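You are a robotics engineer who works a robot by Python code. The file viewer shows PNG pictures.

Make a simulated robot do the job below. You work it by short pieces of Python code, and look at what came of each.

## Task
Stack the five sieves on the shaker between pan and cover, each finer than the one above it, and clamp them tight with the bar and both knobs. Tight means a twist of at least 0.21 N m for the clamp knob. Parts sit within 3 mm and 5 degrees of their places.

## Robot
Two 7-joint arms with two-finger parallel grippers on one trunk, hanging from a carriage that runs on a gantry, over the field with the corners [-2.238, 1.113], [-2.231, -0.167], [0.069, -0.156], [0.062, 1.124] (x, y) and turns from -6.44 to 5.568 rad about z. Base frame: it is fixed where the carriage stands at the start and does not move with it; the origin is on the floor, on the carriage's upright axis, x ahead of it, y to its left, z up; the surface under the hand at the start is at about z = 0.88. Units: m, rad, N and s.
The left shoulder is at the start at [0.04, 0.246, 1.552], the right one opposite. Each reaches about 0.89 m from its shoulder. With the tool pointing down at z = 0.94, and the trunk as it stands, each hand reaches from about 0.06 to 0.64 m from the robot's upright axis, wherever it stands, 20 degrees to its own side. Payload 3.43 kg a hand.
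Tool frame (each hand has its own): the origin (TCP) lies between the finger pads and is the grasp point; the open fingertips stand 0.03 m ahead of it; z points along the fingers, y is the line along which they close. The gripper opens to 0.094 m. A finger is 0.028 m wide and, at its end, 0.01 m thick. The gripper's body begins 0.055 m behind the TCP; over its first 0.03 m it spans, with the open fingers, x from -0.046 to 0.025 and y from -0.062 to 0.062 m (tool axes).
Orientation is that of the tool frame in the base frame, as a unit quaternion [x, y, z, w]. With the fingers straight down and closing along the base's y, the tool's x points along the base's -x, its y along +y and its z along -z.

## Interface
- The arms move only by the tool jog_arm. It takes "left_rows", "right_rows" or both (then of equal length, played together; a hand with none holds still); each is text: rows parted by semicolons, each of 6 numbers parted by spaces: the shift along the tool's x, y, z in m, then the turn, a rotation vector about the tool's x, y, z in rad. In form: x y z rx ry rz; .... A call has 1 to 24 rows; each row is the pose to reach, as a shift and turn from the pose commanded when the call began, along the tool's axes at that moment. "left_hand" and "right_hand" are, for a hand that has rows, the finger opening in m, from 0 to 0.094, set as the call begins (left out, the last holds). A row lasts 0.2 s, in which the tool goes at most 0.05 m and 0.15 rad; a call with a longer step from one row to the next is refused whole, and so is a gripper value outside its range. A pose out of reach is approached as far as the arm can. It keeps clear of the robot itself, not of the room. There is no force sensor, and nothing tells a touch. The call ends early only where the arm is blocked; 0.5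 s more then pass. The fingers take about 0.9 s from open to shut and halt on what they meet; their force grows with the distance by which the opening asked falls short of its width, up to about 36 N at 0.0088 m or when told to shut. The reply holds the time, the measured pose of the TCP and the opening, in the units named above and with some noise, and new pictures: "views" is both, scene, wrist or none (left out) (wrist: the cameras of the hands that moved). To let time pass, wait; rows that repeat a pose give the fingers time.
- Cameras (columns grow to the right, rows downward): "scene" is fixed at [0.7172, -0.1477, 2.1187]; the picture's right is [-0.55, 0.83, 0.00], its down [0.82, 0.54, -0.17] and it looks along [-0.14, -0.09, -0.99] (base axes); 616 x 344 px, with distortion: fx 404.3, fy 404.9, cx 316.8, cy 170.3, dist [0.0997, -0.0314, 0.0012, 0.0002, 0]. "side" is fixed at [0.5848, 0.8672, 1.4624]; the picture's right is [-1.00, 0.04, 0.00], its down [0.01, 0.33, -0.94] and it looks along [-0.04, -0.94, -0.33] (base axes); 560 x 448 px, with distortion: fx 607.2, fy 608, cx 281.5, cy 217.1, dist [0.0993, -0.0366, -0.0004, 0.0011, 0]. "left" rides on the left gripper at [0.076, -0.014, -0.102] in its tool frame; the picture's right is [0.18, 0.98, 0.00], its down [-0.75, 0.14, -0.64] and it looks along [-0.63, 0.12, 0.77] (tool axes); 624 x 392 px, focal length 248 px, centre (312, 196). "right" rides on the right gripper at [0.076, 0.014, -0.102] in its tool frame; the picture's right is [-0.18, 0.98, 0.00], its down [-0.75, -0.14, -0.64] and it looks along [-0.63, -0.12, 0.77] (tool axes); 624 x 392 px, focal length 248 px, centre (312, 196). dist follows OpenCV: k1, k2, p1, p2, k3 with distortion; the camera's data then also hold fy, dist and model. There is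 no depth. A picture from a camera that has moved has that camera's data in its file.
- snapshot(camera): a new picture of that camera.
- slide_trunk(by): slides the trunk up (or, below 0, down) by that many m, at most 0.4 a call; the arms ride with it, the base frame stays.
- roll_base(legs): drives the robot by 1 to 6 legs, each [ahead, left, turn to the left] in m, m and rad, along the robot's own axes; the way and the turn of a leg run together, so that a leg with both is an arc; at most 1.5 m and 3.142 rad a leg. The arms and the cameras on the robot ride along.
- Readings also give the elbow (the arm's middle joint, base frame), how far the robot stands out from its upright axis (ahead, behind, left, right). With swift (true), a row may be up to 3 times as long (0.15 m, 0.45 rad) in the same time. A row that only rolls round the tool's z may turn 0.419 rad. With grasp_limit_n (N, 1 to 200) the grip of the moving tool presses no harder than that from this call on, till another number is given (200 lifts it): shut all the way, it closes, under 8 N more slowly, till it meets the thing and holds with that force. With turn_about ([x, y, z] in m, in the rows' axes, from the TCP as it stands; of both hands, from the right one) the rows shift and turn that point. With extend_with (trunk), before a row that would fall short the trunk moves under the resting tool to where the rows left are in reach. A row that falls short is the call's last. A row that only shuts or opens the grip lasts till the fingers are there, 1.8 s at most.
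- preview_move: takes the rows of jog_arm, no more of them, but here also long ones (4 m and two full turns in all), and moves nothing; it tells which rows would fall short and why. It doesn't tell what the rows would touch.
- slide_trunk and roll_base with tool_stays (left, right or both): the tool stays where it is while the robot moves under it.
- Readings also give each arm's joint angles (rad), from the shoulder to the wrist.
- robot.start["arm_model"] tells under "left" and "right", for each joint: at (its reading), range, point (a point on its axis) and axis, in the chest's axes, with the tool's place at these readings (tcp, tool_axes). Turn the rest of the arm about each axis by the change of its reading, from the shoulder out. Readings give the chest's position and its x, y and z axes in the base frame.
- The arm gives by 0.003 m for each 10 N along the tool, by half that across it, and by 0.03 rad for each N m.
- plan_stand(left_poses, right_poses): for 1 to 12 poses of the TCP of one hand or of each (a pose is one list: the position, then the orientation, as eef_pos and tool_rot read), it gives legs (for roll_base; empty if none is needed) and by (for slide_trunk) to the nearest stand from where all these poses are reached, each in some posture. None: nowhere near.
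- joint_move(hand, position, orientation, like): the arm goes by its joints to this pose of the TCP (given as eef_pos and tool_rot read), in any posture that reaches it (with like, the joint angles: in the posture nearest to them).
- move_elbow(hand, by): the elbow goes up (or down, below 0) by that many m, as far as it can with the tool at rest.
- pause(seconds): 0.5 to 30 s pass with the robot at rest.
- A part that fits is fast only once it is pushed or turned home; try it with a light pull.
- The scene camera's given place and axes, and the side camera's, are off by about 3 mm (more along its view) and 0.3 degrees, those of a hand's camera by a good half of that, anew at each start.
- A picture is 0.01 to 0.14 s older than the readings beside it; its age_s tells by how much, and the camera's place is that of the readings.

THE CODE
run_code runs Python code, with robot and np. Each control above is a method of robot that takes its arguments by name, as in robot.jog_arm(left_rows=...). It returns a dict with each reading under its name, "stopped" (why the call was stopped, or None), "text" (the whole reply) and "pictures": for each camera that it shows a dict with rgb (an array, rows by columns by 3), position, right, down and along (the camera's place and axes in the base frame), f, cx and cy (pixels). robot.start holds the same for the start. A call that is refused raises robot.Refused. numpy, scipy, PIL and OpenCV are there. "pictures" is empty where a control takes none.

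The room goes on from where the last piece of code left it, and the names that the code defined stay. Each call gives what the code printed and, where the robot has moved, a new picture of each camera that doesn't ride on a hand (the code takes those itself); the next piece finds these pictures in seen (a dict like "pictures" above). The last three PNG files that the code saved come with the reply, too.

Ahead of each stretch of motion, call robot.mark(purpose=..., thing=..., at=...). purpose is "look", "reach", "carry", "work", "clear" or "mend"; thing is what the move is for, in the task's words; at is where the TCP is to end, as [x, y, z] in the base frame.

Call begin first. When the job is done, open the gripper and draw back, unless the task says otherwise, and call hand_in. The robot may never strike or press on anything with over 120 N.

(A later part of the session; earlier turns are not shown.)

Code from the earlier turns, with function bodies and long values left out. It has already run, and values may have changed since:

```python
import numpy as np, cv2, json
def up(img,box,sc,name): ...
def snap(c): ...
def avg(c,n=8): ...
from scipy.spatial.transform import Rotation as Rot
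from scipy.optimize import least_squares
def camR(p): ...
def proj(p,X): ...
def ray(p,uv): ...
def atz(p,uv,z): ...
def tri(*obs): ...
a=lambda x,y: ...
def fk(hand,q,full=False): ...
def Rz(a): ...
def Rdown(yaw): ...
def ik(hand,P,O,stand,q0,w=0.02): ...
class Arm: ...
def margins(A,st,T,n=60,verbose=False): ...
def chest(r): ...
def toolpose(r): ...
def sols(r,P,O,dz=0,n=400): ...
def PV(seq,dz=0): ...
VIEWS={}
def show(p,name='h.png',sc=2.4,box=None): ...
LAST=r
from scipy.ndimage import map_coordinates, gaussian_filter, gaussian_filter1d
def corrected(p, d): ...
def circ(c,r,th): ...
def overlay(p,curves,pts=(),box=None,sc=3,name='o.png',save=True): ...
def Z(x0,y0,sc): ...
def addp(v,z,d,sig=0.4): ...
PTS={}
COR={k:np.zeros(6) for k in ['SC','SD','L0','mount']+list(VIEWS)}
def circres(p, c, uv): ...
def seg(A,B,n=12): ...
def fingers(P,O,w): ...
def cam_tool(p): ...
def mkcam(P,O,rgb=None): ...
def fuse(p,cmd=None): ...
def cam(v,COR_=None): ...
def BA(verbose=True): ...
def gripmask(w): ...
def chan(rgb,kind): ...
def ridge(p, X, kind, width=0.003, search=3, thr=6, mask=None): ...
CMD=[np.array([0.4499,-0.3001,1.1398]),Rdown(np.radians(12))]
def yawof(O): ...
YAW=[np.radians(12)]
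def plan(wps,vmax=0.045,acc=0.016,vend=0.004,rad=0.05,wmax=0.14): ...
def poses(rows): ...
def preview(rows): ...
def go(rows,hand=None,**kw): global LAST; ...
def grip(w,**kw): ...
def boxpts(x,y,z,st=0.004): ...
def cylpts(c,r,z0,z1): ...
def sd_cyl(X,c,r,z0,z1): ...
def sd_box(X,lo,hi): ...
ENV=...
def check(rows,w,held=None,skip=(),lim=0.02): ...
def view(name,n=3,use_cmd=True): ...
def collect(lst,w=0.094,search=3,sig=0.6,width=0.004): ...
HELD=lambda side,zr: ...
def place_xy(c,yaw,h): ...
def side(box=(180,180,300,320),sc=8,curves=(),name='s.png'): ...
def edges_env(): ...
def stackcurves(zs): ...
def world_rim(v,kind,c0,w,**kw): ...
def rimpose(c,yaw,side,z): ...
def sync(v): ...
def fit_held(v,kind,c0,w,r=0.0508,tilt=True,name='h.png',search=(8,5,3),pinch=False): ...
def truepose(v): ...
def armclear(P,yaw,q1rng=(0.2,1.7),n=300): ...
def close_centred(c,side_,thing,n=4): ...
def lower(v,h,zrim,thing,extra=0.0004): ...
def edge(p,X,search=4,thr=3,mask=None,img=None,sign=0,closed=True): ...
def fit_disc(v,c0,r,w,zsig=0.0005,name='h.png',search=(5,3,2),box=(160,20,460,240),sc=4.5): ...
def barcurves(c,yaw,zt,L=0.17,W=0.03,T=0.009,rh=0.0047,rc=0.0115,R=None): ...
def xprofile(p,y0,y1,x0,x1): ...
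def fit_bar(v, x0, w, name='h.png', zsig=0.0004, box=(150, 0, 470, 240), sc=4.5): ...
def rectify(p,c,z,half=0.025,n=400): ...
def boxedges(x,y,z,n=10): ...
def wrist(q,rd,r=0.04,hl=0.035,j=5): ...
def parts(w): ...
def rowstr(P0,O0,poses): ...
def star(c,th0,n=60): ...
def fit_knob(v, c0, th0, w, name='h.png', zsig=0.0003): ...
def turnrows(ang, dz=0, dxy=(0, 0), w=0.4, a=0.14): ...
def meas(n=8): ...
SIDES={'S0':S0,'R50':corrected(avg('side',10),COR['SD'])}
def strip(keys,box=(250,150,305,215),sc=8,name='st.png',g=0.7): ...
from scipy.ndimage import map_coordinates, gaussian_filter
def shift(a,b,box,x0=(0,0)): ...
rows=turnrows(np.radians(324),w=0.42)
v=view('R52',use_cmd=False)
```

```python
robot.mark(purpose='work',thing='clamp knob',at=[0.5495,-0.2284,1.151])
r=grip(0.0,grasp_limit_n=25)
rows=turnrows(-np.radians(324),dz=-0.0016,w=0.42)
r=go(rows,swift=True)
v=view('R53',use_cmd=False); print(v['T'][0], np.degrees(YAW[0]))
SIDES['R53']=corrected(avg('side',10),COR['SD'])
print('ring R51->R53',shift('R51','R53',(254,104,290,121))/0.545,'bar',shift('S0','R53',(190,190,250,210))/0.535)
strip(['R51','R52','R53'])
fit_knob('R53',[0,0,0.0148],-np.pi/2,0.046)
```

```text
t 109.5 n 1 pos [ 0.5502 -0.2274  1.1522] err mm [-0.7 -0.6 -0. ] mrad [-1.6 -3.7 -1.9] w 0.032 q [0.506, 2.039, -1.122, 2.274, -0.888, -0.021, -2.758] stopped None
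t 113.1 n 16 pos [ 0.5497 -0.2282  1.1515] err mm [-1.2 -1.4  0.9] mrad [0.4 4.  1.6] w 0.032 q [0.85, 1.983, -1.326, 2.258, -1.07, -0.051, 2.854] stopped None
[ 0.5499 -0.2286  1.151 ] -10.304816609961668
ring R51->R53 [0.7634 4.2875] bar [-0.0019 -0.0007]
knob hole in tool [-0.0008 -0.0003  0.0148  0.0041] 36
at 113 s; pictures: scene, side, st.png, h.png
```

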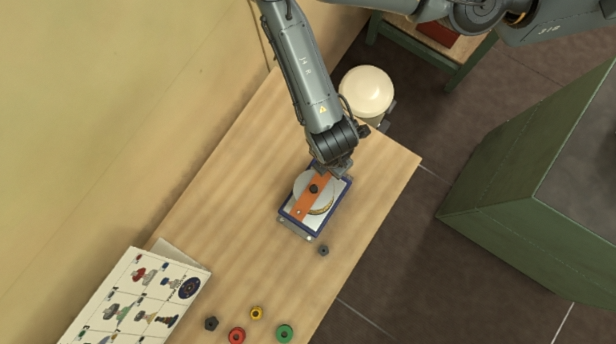

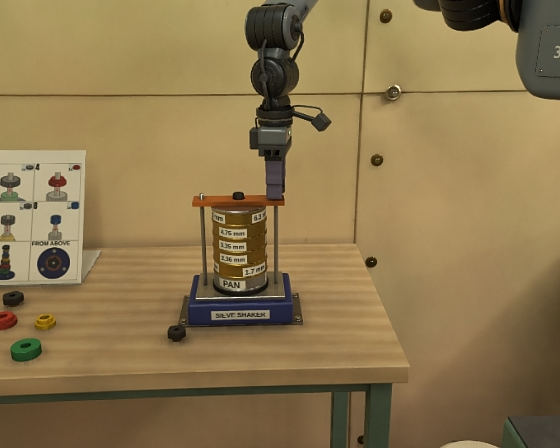

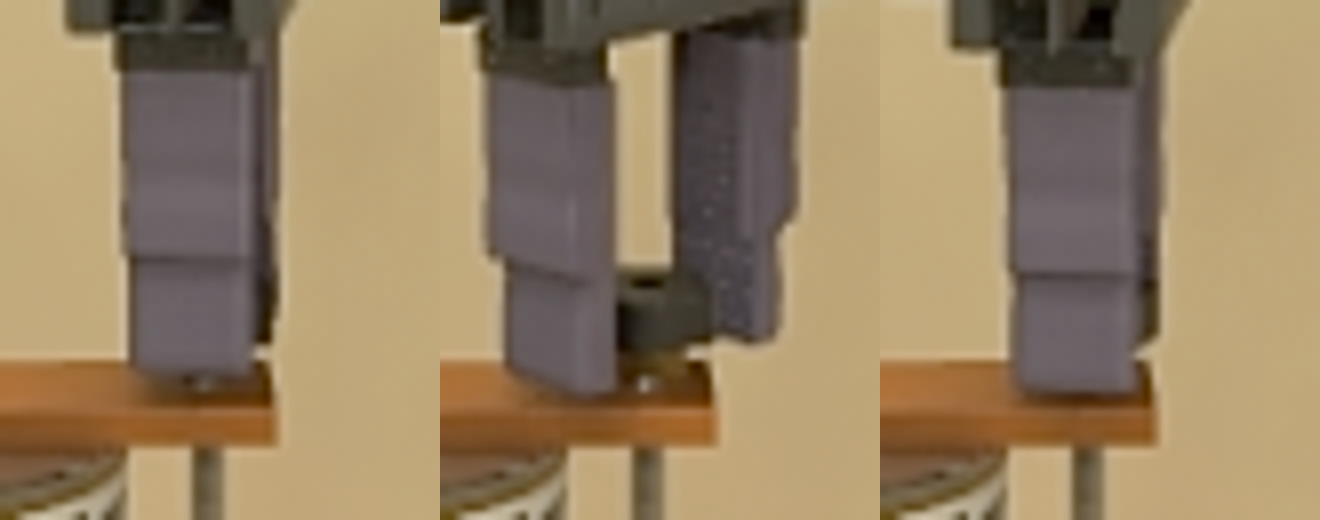

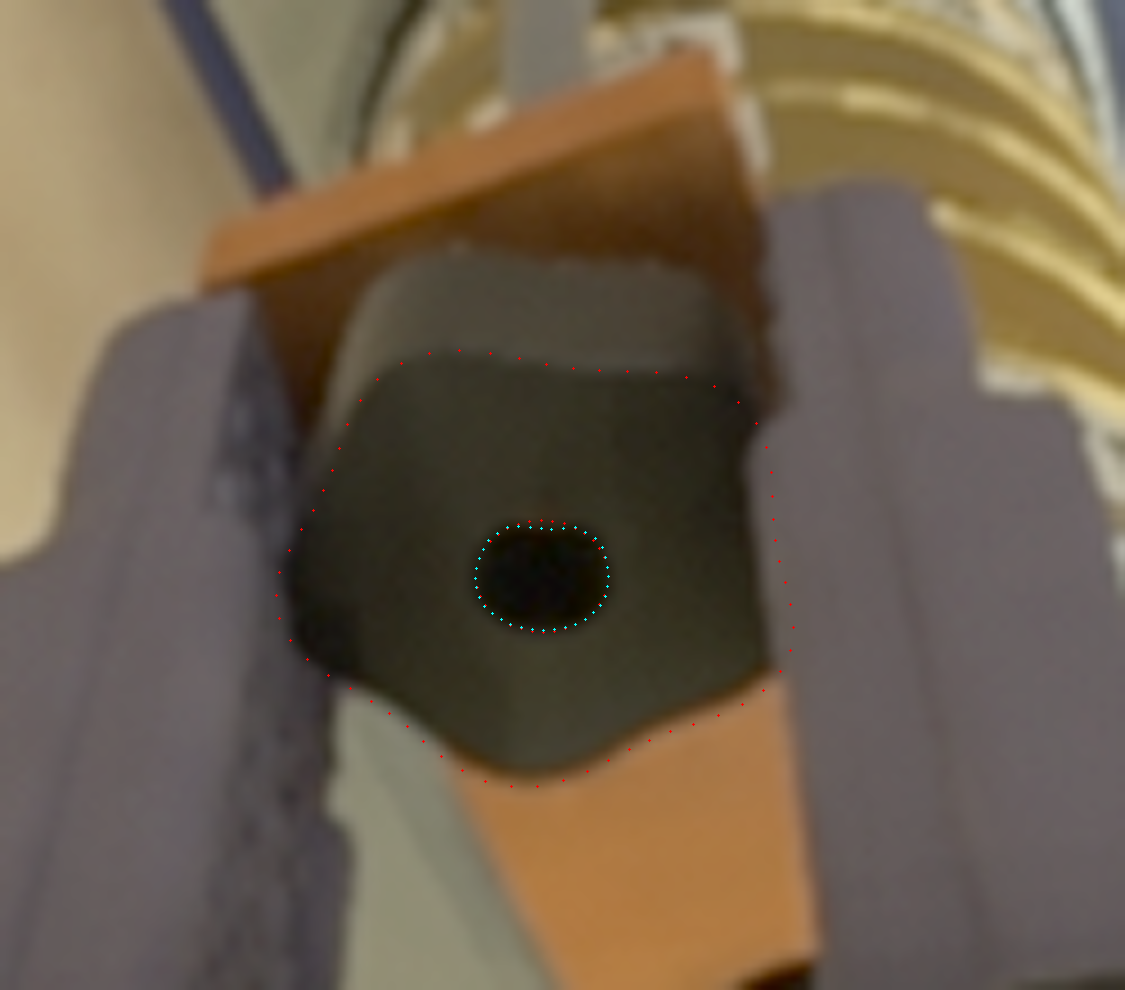

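```python
def rewind(name,deg=324,w=0.046,dz=0):
    grip(w); go(turnrows(np.radians(deg),dz=dz,w=0.42),swift=True)
    v=view(name,use_cmd=False); print(v['T'][0], np.degrees(YAW[0])); SIDES[name]=corrected(avg('side',10),COR['SD']); return v
v=rewind('R54')
print('hole R52->R54',shift('R52','R54',(273,183,279,189),x0=(0,0.6))/0.535)
strip(['R50','R52','R54'],box=(264,176,290,206),sc=17,g=0.55)
print(SIDES['R54']['rgb'].astype(float).mean(2)[180:203,273:280].round().astype(int).T)
fit_knob('R54',[0,0,0.0148],np.pi/2,0.046)
```

```text
t 113.9 n 1 pos [ 0.5533 -0.227   1.1514] err mm [ 2.4 -0.2  0.8] mrad [0.4 4.  1.6] w 0.0457 q [0.85, 1.977, -1.323, 2.25, -1.073, -0.047, 2.852] stopped None
t 117.5 n 16 pos [ 0.5504 -0.2271  1.1521] err mm [-0.5 -0.3  1.5] mrad [-0.8 -1.8  0.8] w 0.0457 q [0.494, 2.042, -1.108, 2.276, -0.887, -0.014, -2.754] stopped None
[ 0.5501 -0.2272  1.1523] 313.6951833900383
hole R52->R54 [0.5589 0.7782]
[[139 141 144 125  52  33  40  43  23  15  15  16  16  14  15  23  19  19  29  33  38  65  61]
 [132 134 140 105  43  23  23  43  25  18  18  18  19  19  18  24  19  18  33  34  40  69  66]
 [132 132 140  81  31  20  19  43  26  19  19  19  19  19  20  30  27  48  89  36  43  82  71]
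 [132 133 140  80  29  14  17  45  29  19  19  19  20  19  21  33  28  34  46  35  45  83  70]
 [136 137 143  94  32  19  24  40  28  21  21  21  22  21  20  36  32  30  35  38  46  84  72]
 [135 135 138 103  36  28  30  32  27  24  25  24  26  25  21  41  35  27  31  33  45  86  73]
 [ 32  31  35  27  21  25  27  28  30  30  29  29  29  28  24  36  31  32  33  32  43  88  75]]
knob hole in tool [-0.0006 -0.0016  0.0148  0.004 ] 36
at 117 s; pictures: scene, side, st.png, h.png
```

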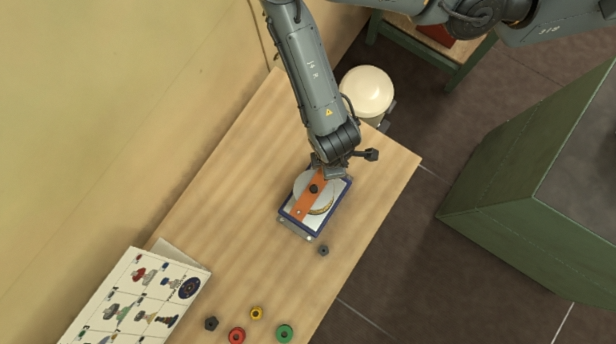

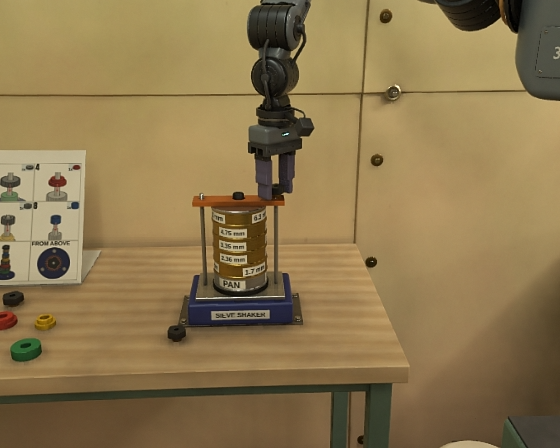

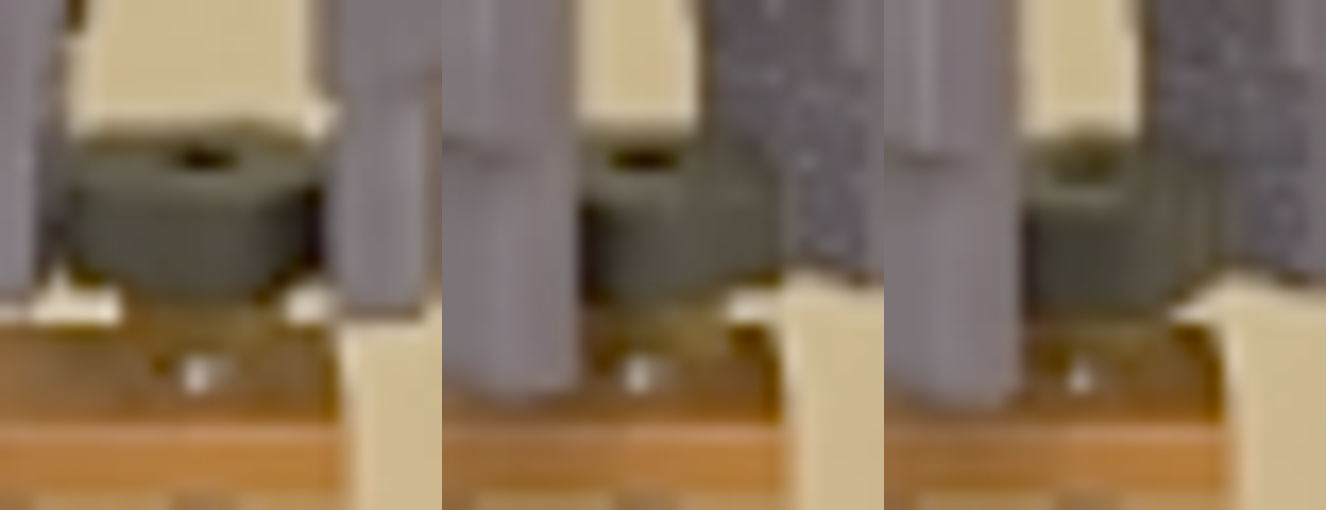

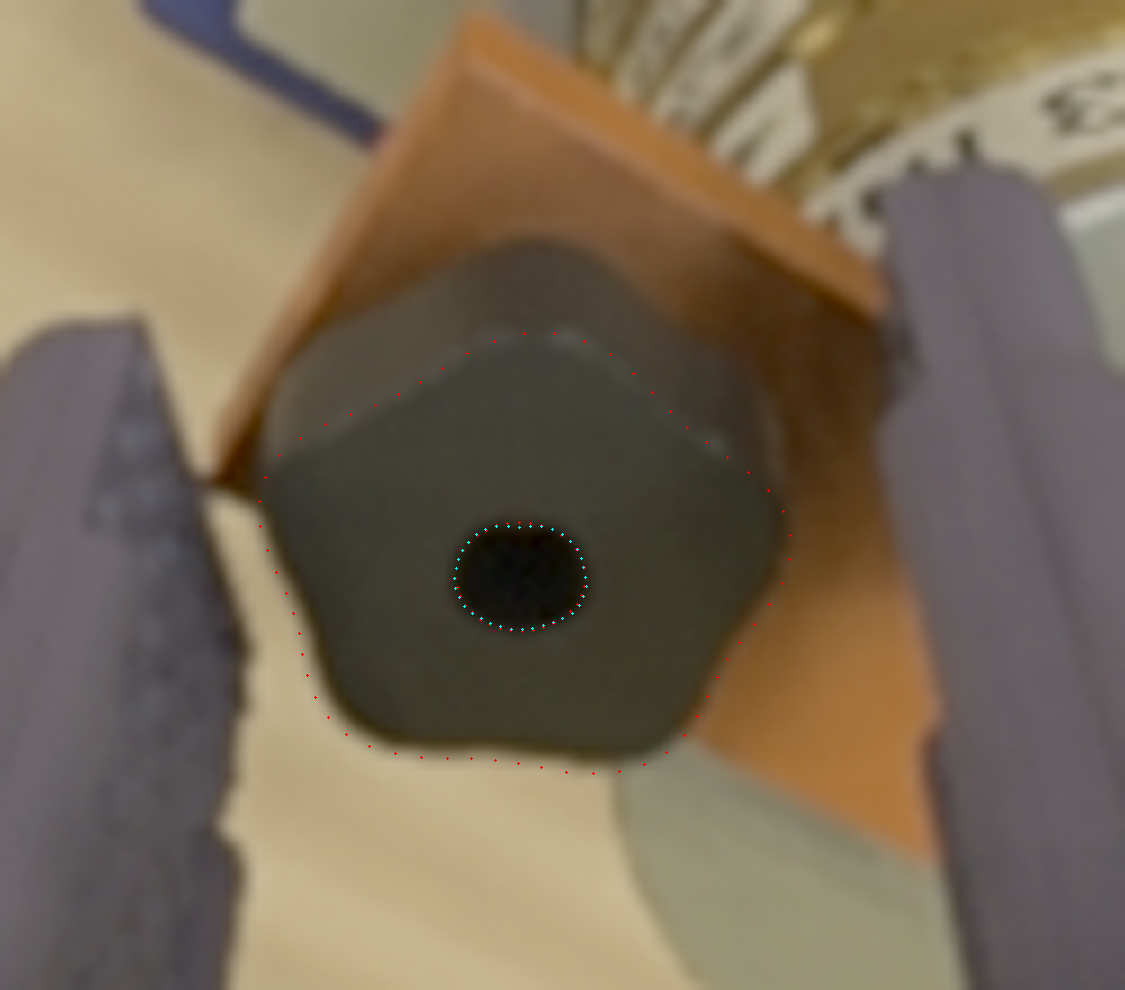

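```python
def stroke(name,deg=324,dz=-0.001,F=25):
    grip(0.0,grasp_limit_n=F); r=go(turnrows(-np.radians(deg),dz=dz,w=0.42),swift=True)
    v=view(name,use_cmd=False); SIDES[name]=corrected(avg('side',10),COR['SD'])
    lag=Rot.from_matrix(v['T'][1]@CMD[1].T).as_rotvec()[2]; print(v['T'][0], np.degrees(YAW[0]),'lag mrad',round(lag*1000,1),'bar',shift('S0',name,(190,190,250,210))/0.535); return lag,r
lag,r=stroke('R55')
fit_knob('R55',[0,0,0.0148],np.pi/2,0.046,name='h1.png')
if lag<0.009 and abs(r['right_gripper_width']-0.0321)<0.0004:
    v=rewind('R56')
    print('hole R52->R56',shift('R52','R56',(273,183,279,189),x0=(0,1.0))/0.535)
    strip(['R52','R54','R56'],box=(264,176,290,206),sc=17,g=0.55)
    print(SIDES['R56']['rgb'].astype(float).mean(2)[180:203,273:280].round().astype(int).T)
    fit_knob('R56',[0,0,0.0148],-np.pi/2,0.046)
```

```text
t 119.5 n 1 pos [ 0.549  -0.2277  1.1522] err mm [-1.9 -0.9  1.6] mrad [-6.6  5.   0.8] w 0.032 q [0.492, 2.039, -1.103, 2.274, -0.895, -0.012, -2.751] stopped None
t 123.1 n 16 pos [ 0.5497 -0.2273  1.1501] err mm [-1.2 -0.5  0.5] mrad [ 0.5  6.  -2.4] w 0.032 q [0.846, 1.983, -1.326, 2.258, -1.068, -0.049, 2.859] stopped None
[ 0.5494 -0.2283  1.15  ] -10.304816609961668 lag mrad -3.0 bar [-0.0037 -0.004 ]
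knob hole in tool [-0.0007 -0.0001  0.0148  0.0041] 36
t 123.8 n 1 pos [ 0.5509 -0.2288  1.1512] err mm [ 0.  -2.   1.6] mrad [ 0.4  4.  -2.4] w 0.0458 q [0.846, 1.984, -1.326, 2.257, -1.065, -0.049, 2.857] stopped None
t 127.5 n 16 pos [ 0.5485 -0.225   1.1503] err mm [-2.4  1.8  0.7] mrad [ 1.1 -2.6  2.6] w 0.0458 q [0.525, 2.028, -1.136, 2.272, -0.894, -0.03, -2.761] stopped None
[ 0.549  -0.2262  1.1505] 313.6951833900383
hole R52->R56 [0.484  2.0606]
[[142 143 143 152  65  39  31  43  41  10   4   6   7   7   5  11  19  17  24  26  32  62  59]
 [134 134 135 145  61  39  13  39  48  16  10  12  13  14  14  15  20  18  24  28  33  68  65]
 [132 132 134 143  61  38   7  34  46  21  19  19  20  22  23  21  27  22  24  27  37  82  70]
 [132 132 133 141  68  37   6  34  46  26  23  24  25  25  25  26  27  24  25  29  40  82  69]
 [135 134 135 142  88  38  10  36  41  28  27  27  28  28  27  29  29  26  30  32  42  85  71]
 [148 147 147 152  93  33  30  36  36  28  28  28  28  27  27  35  35  26  33  34  44  87  72]
 [ 30  28  26  29  25  24  31  33  41  31  28  28  28  28  26  42  33  26  34  35  43  88  74]]
knob hole in tool [-0.0014 -0.0016  0.0148  0.004 ] 36
at 127 s; pictures: scene, side, h1.png, st.png, h.png
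```

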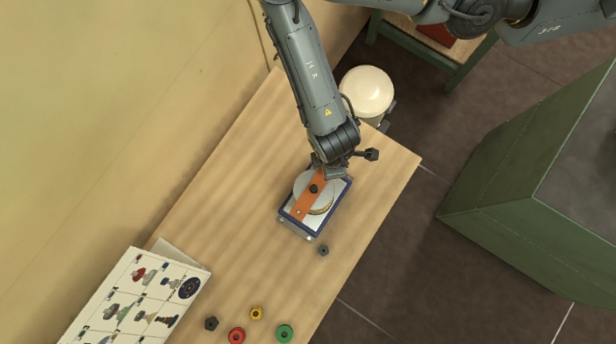

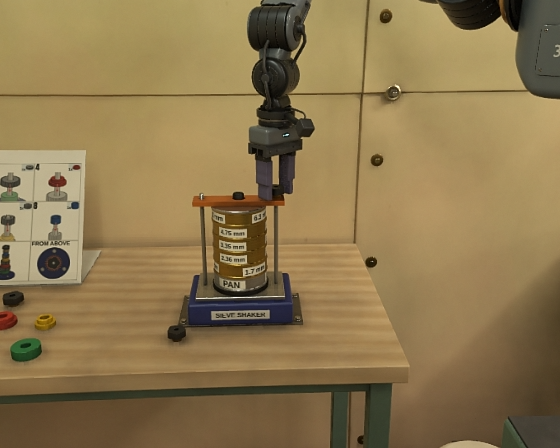

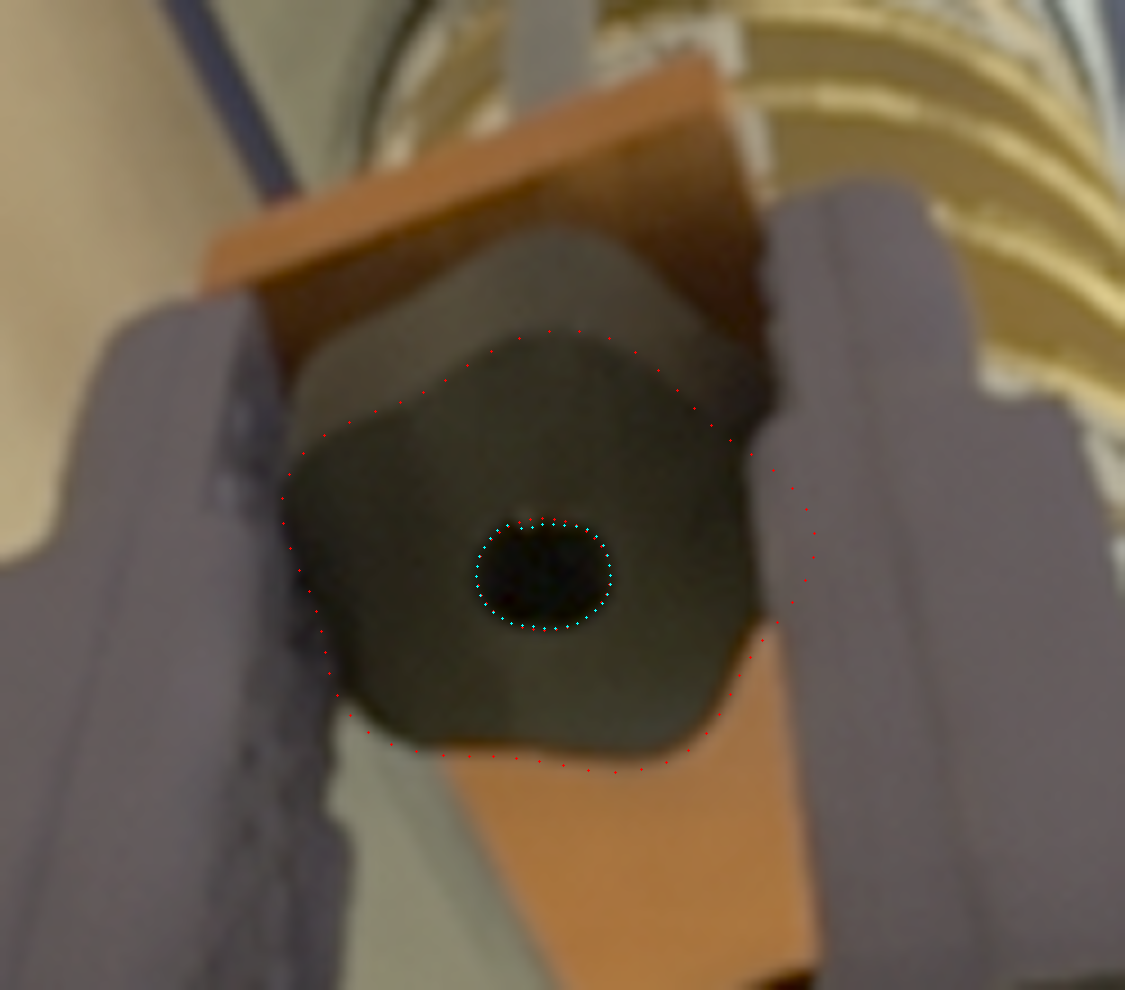

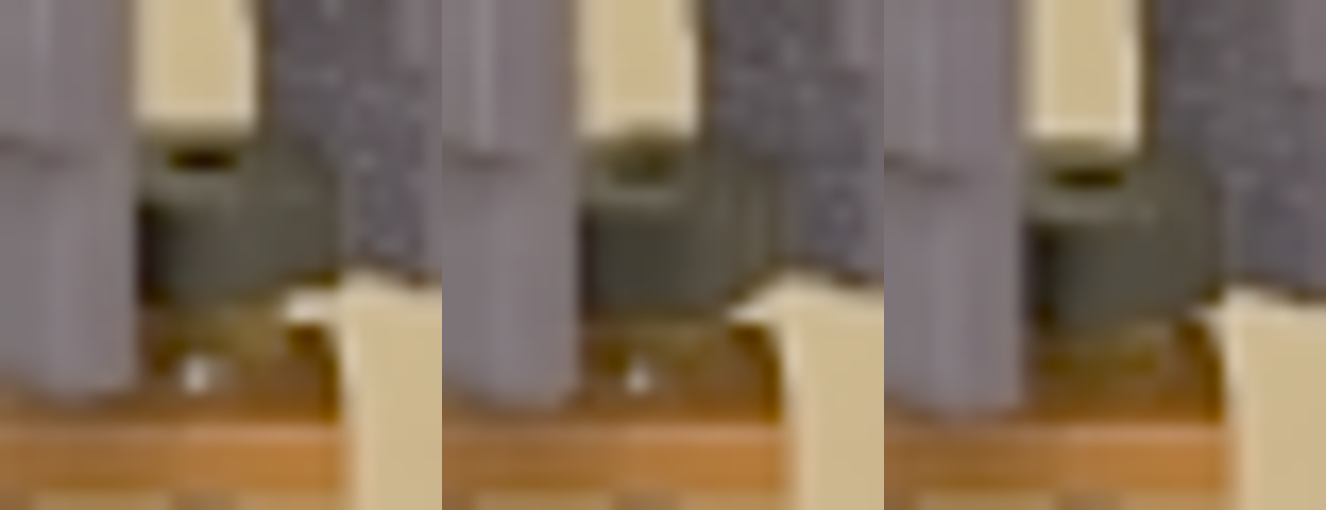

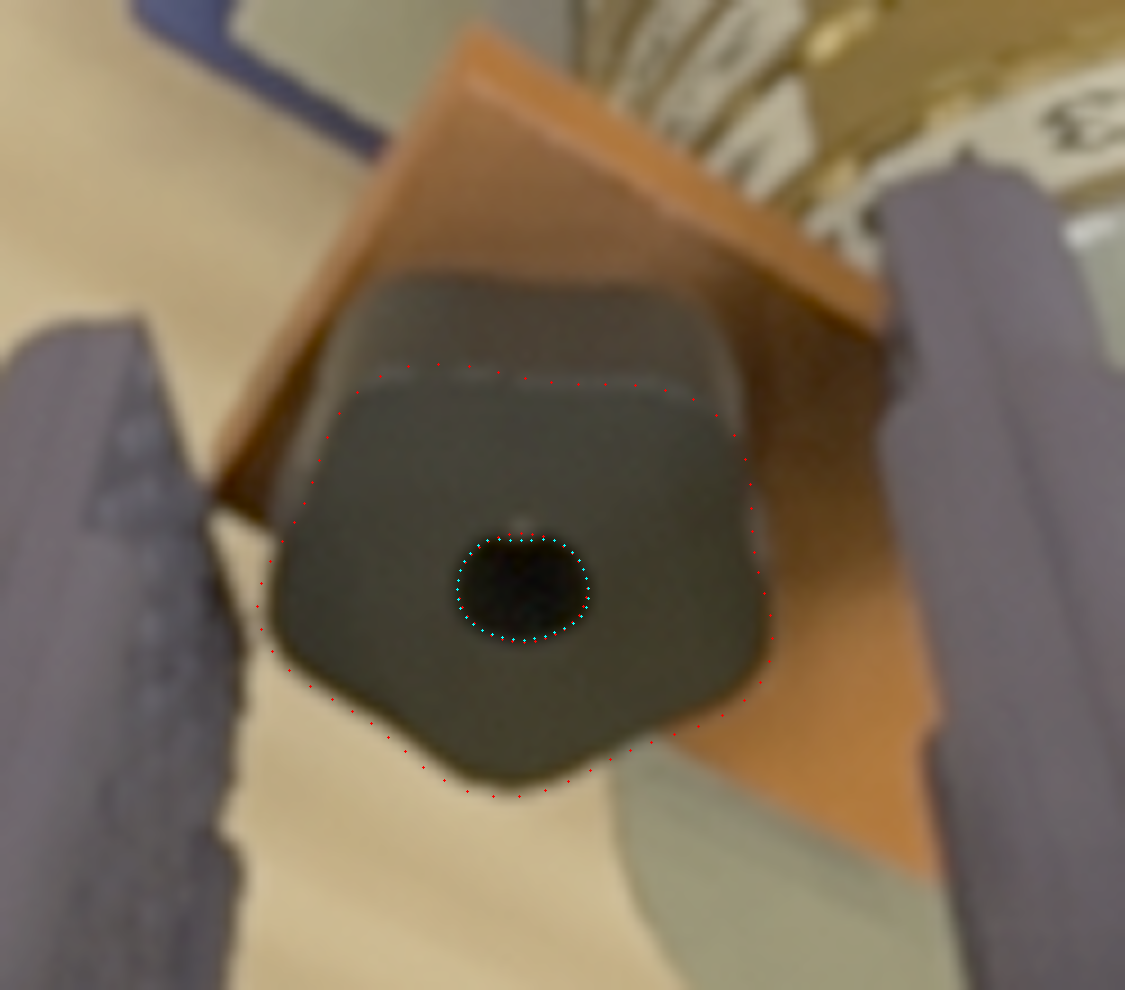

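```python
def knob_angle(v,c):
    p=dict(cam('tool')); img=np.log(VIEWS[v]['rgb'].astype(float)+10); G=[gaussian_filter(img[...,k],0.7) for k in range(3)]
    def score(th,c,s):
        X=star(c,th); X=c+(X-c)*s; m=(np.abs(X[:,1]-c[1])<0.0125); X=X[m]; n=(X-c); n[:,2]=0; n/=np.linalg.norm(n,axis=1)[:,None]
        a=proj(p,X+n*0.0005); b=proj(p,X-n*0.0005)
        d=np.sqrt(sum((map_coordinates(g,[a[:,1],a[:,0]],order=1)-map_coordinates(g,[b[:,1],b[:,0]],order=1))**2 for g in G)); return np.sqrt(d).mean()
    ths=np.radians(np.arange(0,72,0.5)); sc=np.array([max(score(t,np.array(c[:3]),s) for s in(0.96,0.975,0.99)) for t in ths]); sc=gaussian_filter1d(sc,2,mode='wrap')
    return np.degrees(ths[sc.argmax()])
import io,contextlib
def quiet(f,*a,**k):
    with contextlib.redirect_stdout(io.StringIO()): return f(*a,**k)
for n,z in(('R48',.0179),('R49',.0179),('R50',.0179),('R51',.0179),('R52',.0148),('R53',.0148),('R54',.0148),('R55',.0148),('R56',.0148)):
    c=quiet(fit_knob,n,[0,0,z],0,0.04,name='/tmp/x.png'); print(n,c.round(4),knob_angle(n,c))
print(shift('S0','R56',(190,190,215,210))/0.535)
```

```text
R48 [ 0.     -0.0002  0.0179  0.0041] 17.0
R49 [-0.     -0.0003  0.0179  0.0039] 17.5
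R50 [-0.0001 -0.0001  0.0179  0.0039] 17.5
R51 [-0.0002 -0.0003  0.0179  0.0041] 18.0
R52 [-0.0008 -0.0015  0.0148  0.0041] 51.5
R53 [-0.0008 -0.0003  0.0148  0.0041] 52.0
R54 [-0.0006 -0.0016  0.0148  0.004 ] 14.999999999999998
R55 [-0.0007 -0.0001  0.0148  0.0041] 16.0
R56 [-0.0014 -0.0016  0.0148  0.004 ] 50.5
[ 0.0056 -0.0094]
at 127 s; pictures: x.png
```

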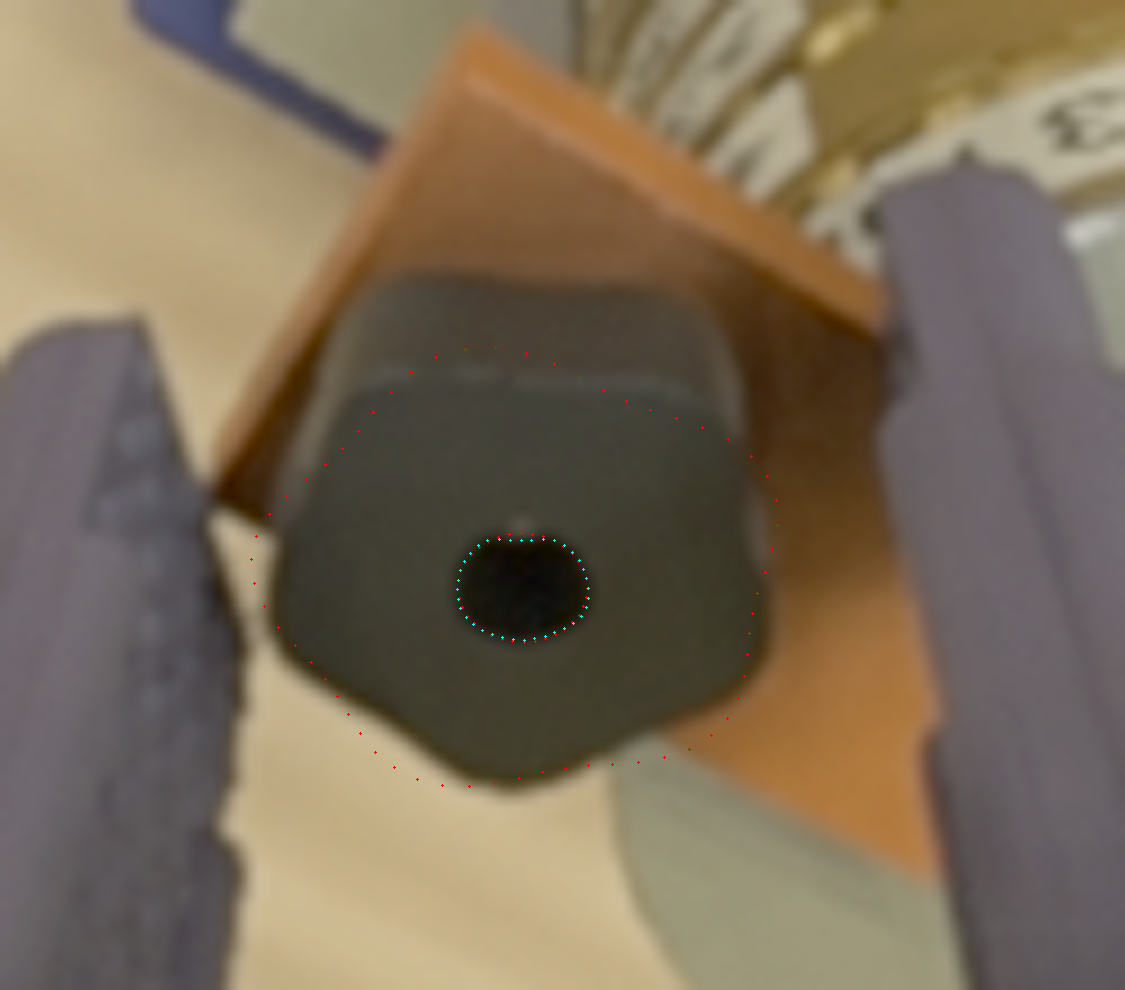

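```python
NV=[56]
def status(z=0.0148):
    NV[0]+=1; n='R%d'%NV[0]; v=view(n,use_cmd=False); SIDES[n]=corrected(avg('side',4),COR['SD'])
    lag=Rot.from_matrix(v['T'][1]@CMD[1].T).as_rotvec()[2]*1000; c=quiet(fit_knob,n,[0,0,z],0,0.04,name='h.png'); a=knob_angle(n,c)
    bB=shift('S0',n,BOXB)/0.535
    s=dict(n=n,lag=round(lag,1),ang=a,c=c.round(4),w=LAST['right_gripper_width'],bar=bB.round(2),P=v['T'][0].round(4),yaw=round(np.degrees(YAW[0]),1)); print(s); return s
BOXB=(190,190,215,210)
def run_down(a0,parts=(108,108,108),z=0.0148,w0=0.032):
    for d in parts:
        go(turnrows(-np.radians(d),dz=-0.00125*d/360,w=0.42),swift=True); s=status(z)
        if s['lag']>9 or abs((s['ang']-a0+36)%72-36)>3.5 or abs(s['w']-w0)>0.0003 or abs(s['bar'][1])>0.15: print('CHANGE'); return False
    return True
robot.mark(purpose='work',thing='clamp knob',at=[0.5495,-0.2284,1.149])
grip(0.0,grasp_limit_n=25)
free=run_down(51.5)
strip(['R56','R%d'%NV[0]],box=(185,165,305,215),sc=6)
```

```text
t 129.4 n 1 pos [ 0.5486 -0.2277  1.1497] err mm [-2.3 -0.9  0.1] mrad [-3.7  1.6  0.8] w 0.0319 q [0.524, 2.026, -1.133, 2.272, -0.901, -0.026, -2.761] stopped None
t 131.2 n 7 pos [ 0.5498 -0.2282  1.1499] err mm [-1.1 -1.4  0.7] mrad [ 1.5  2.4 -2.7] w 0.0318 q [0.628, 2.009, -1.196, 2.264, -0.953, -0.03, -0.89] stopped None
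{'n': 'R57', 'lag': np.float64(-2.1), 'ang': np.float64(48.00000000000001), 'c': array([-0.0018, -0.0002,  0.0148,  0.004 ]), 'w': 0.0318, 'bar': array([0., 0.]), 'P': array([ 0.5496, -0.2285,  1.1505]), 'yaw': np.float64(205.7)}
t 132.9 n 7 pos [ 0.5488 -0.2289  1.151 ] err mm [-2.1 -2.1  2.1] mrad [-2.8 -0.2  1.7] w 0.0318 q [0.763, 1.984, -1.283, 2.258, -1.023, -0.058, 0.977] stopped None
{'n': 'R58', 'lag': np.float64(1.2), 'ang': np.float64(51.5), 'c': array([-0.0017, -0.    ,  0.0148,  0.0038]), 'w': 0.0318, 'bar': array([-0.01, -0.01]), 'P': array([ 0.5487, -0.2288,  1.1507]), 'yaw': np.float64(97.7)}
t 134.6 n 7 pos [ 0.5488 -0.2278  1.1495] err mm [-2.1 -1.   1. ] mrad [-1.5  6.2  1.6] w 0.0318 q [0.871, 1.976, -1.351, 2.257, -1.072, -0.059, 2.85] stopped None
{'n': 'R59', 'lag': np.float64(1.5), 'ang': np.float64(50.5), 'c': array([-0.0016, -0.0002,  0.0148,  0.0041]), 'w': 0.0318, 'bar': array([ 0.01, -0.01]), 'P': array([ 0.5486, -0.2279,  1.1489]), 'yaw': np.float64(-10.3)}
at 135 s; pictures: scene, side, h.png, st.png
```

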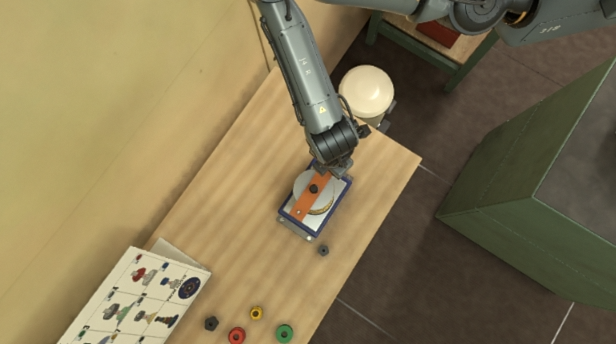

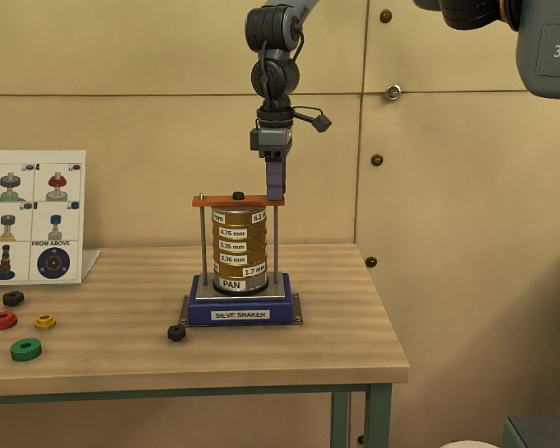

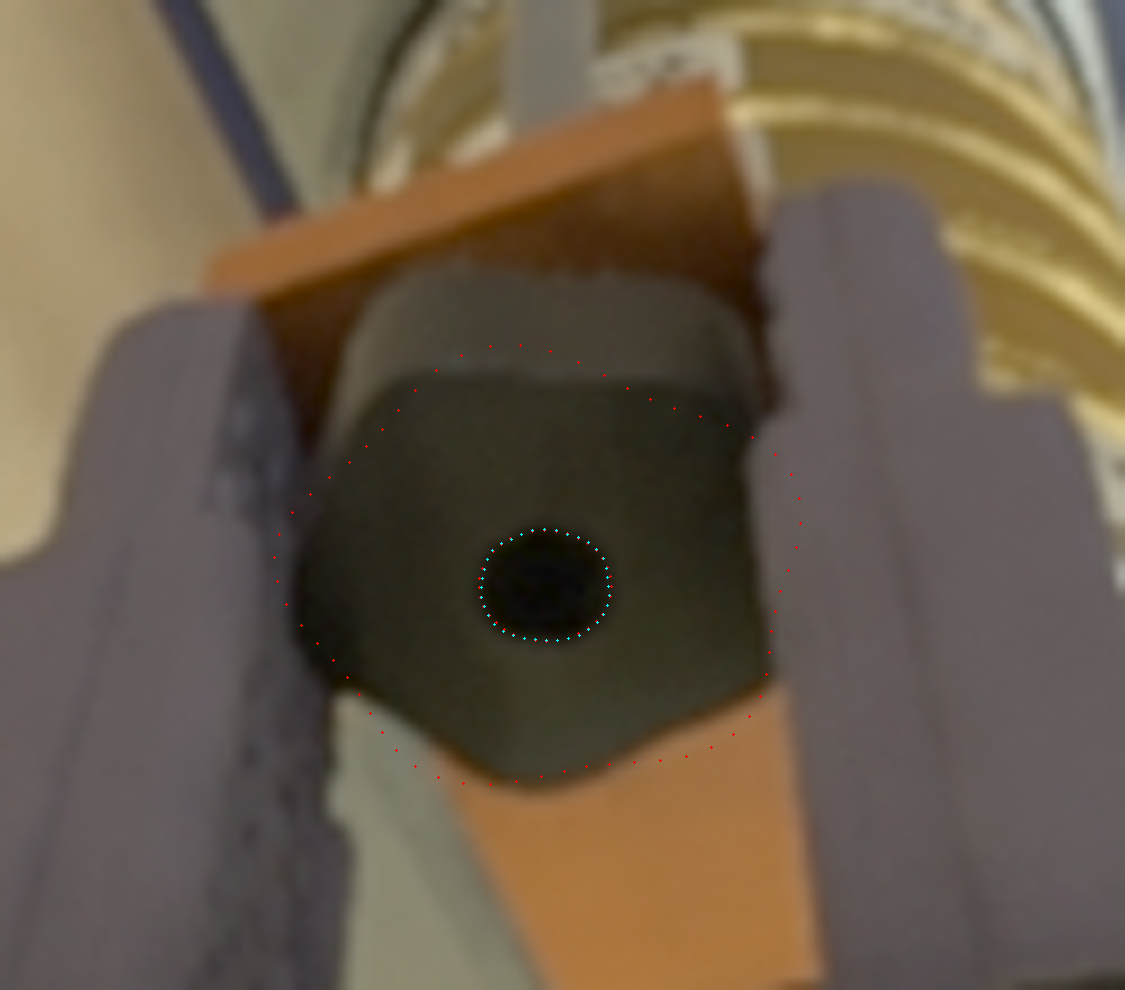

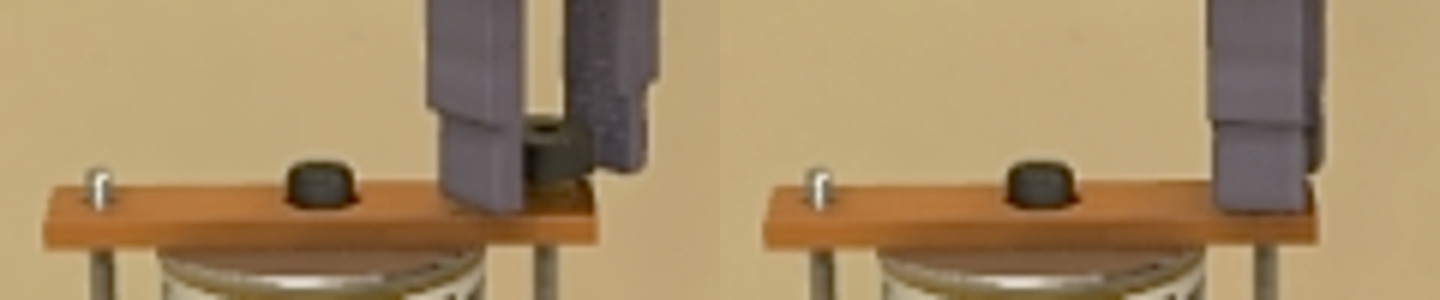

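```python
NV[0]+=1; n='R%d'%NV[0]; v=rewind(n,deg=328)
print('hole R52->',shift('R52',n,(273,183,279,189),x0=(0,1.6))/0.535)
c=quiet(fit_knob,n,[0,0,0.0148],0,0.04); a0=knob_angle(n,c); print(c,a0)
strip(['R52','R56',n],box=(264,176,290,206),sc=17,g=0.55,name='st2.png')
grip(0.0,grasp_limit_n=25)
free=run_down(a0,parts=(108,108,112))
strip(['R56','R%d'%NV[0]],box=(185,165,305,215),sc=6)
```

```text
t 135.3 n 1 pos [ 0.552  -0.2276  1.148 ] err mm [ 1.1 -0.8 -0.5] mrad [ 2.  -0.2 -0.4] w 0.0461 q [0.871, 1.972, -1.354, 2.251, -1.066, -0.065, 2.85] stopped None
t 139.0 n 16 pos [ 0.5506 -0.2268  1.1493] err mm [-0.3  0.   0.8] mrad [-1.1  2.6 -2.6] w 0.0461 q [0.499, 2.032, -1.117, 2.269, -0.888, -0.019, -2.827] stopped None
[ 0.5498 -0.2269  1.1493] 317.6951833900383
hole R52-> [-0.0592  2.6747]
[-0.0002 -0.0014  0.0148  0.004 ] 18.5
t 140.6 n 1 pos [ 0.5491 -0.2282  1.1502] err mm [-1.8 -1.4  1.7] mrad [-4.9  4.  -2.6] w 0.0319 q [0.497, 2.033, -1.117, 2.271, -0.89, -0.019, -2.827] stopped None
t 142.4 n 7 pos [ 0.5494 -0.2283  1.1498] err mm [-1.5 -1.5  1.7] mrad [-1.5  5.8 -6.5] w 0.0319 q [0.639, 2.004, -1.203, 2.262, -0.963, -0.033, -0.958] stopped None
{'n': 'R61', 'lag': np.float64(-5.7), 'ang': np.float64(21.5), 'c': array([-0.001 , -0.0003,  0.0148,  0.0039]), 'w': 0.0319, 'bar': array([-0.01, -0.47]), 'P': array([ 0.549 , -0.2284,  1.1496]), 'yaw': np.float64(209.7)}
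CHANGE
at 142 s; pictures: scene, side, st2.png, h.png, st.png
```

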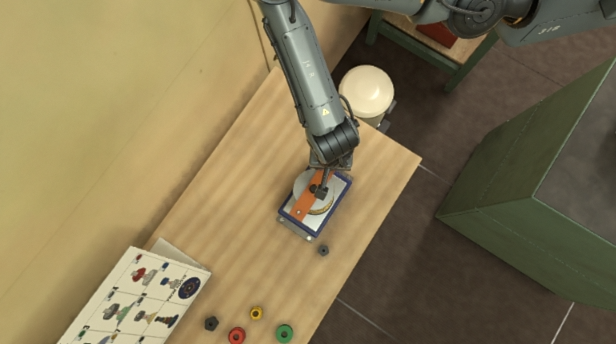

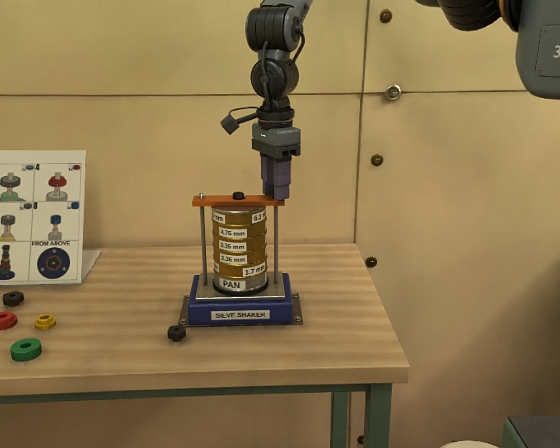

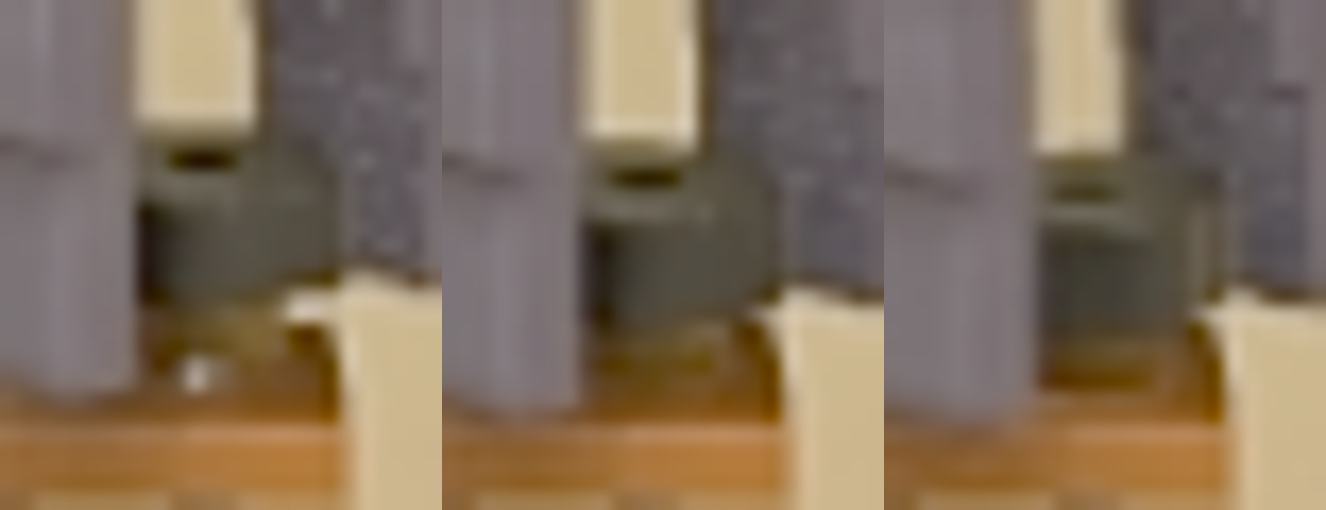

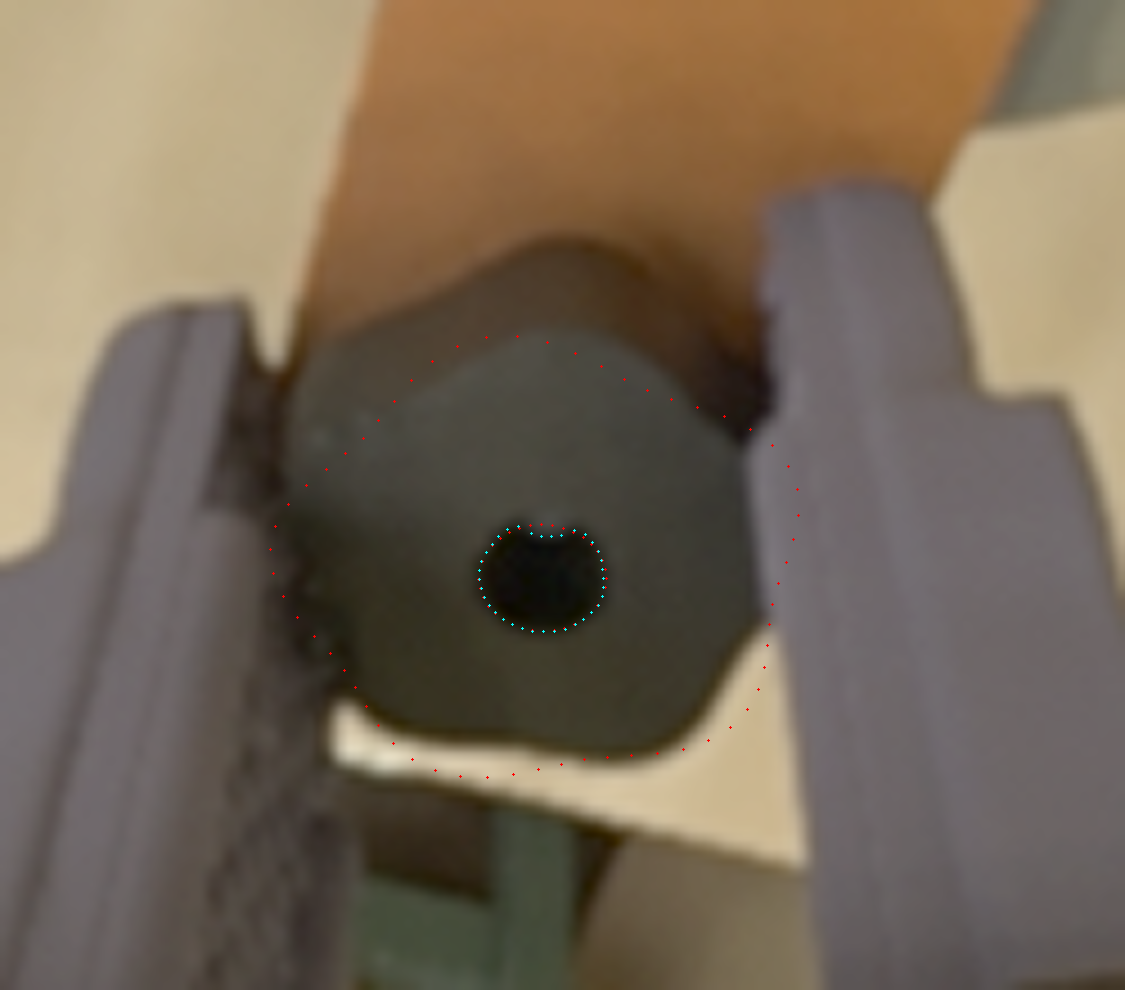

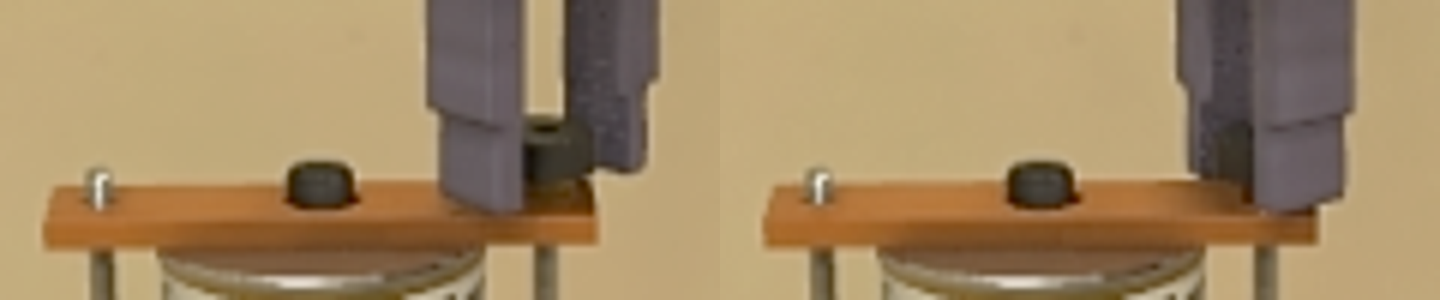

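```python
for bx in((190,190,215,210),(212,190,232,207),(244,190,256,207),(215,208,262,222),(215,222,265,280)):
    print(bx,(shift('S0','R61',bx)/0.535).round(2))
print(PTS['knob2'],[k for k in ENV])
```

```text
(190, 190, 215, 210) [-0.01 -0.47]
(212, 190, 232, 207) [ 0.44 -0.51]
(244, 190, 256, 207) [ 0.2  -0.02]
(215, 208, 262, 222) [ 0.05 -0.  ]
(215, 222, 265, 280) [-0.    0.01]
[ 0.7351 -0.1208  0.8981] ['rodA', 'rodB', 'shaker', 'table', 'wall', 'board', 'knob2', 'stack', 'coverknob', 'bar']
at 142 s; pictures: none, as the robot has not moved
```

```python
K2=PTS['knob2']
wps=[(CMD[0][0],CMD[0][1],1.188,209.7,0.02),(0.70,-0.125,1.175,250,0.09),(K2[0],K2[1],1.04,260,0.05),(K2[0],K2[1],0.952,260)]
rows=plan(wps); check(rows,0.048); print(rows.round(3)); print(preview(rows))
armclear([K2[0],K2[1],0.9155],260)
```

```text
14 rows; ['fingers-rodA 19.3mm @0.0', 'fingers-stack 14.1mm @0.0', 'fingers-bar 5.1mm @0.0']
[[ 0.551 -0.227  1.159  3.66 ]
 [ 0.554 -0.225  1.181  3.673]
 [ 0.569 -0.215  1.186  3.745]
 [ 0.595 -0.197  1.184  3.866]
 [ 0.624 -0.177  1.182  4.006]
 [ 0.654 -0.157  1.176  4.145]
 [ 0.683 -0.139  1.162  4.285]
 [ 0.709 -0.125  1.13   4.409]
 [ 0.723 -0.122  1.088  4.476]
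 [ 0.731 -0.121  1.044  4.519]
 [ 0.735 -0.121  1.007  4.536]
 [ 0.735 -0.121  0.979  4.538]
 [ 0.735 -0.121  0.961  4.538]
 [ 0.735 -0.121  0.952  4.538]]
every row is in reach
[ 0.3   0.75 -0.02  0.86 -1.21 -0.79 -2.88] elbow [ 0.48 -0.25  1.25] axis to rods [np.float64(0.096), np.float64(0.062)]
[ 0.42  0.91 -0.52  0.89 -1.16 -0.45 -2.63] elbow [ 0.51 -0.26  1.29] axis to rods [np.float64(0.13), np.float64(0.09)]
[ 0.62  1.01 -1.02  0.94 -1.06 -0.18 -2.42] elbow [ 0.53 -0.26  1.33] axis to rods [np.float64(0.156), np.float64(0.109)]
[ 0.85  1.05 -1.49  1.   -0.92  0.   -2.23] elbow [ 0.55 -0.25  1.35] axis to rods [np.float64(0.173), np.float64(0.112)]
[ 1.14  1.04 -2.03  1.06 -0.73  0.17 -2.01] elbow [ 0.56 -0.23  1.39] axis to rods [np.float64(0.187), np.float64(0.112)]
[ 1.38  0.94 -2.56  1.12 -0.45  0.3  -1.72] elbow [ 0.57 -0.2   1.41] axis to rods [np.float64(0.193), np.float64(0.112)]
at 142 s; pictures: scene, side
```

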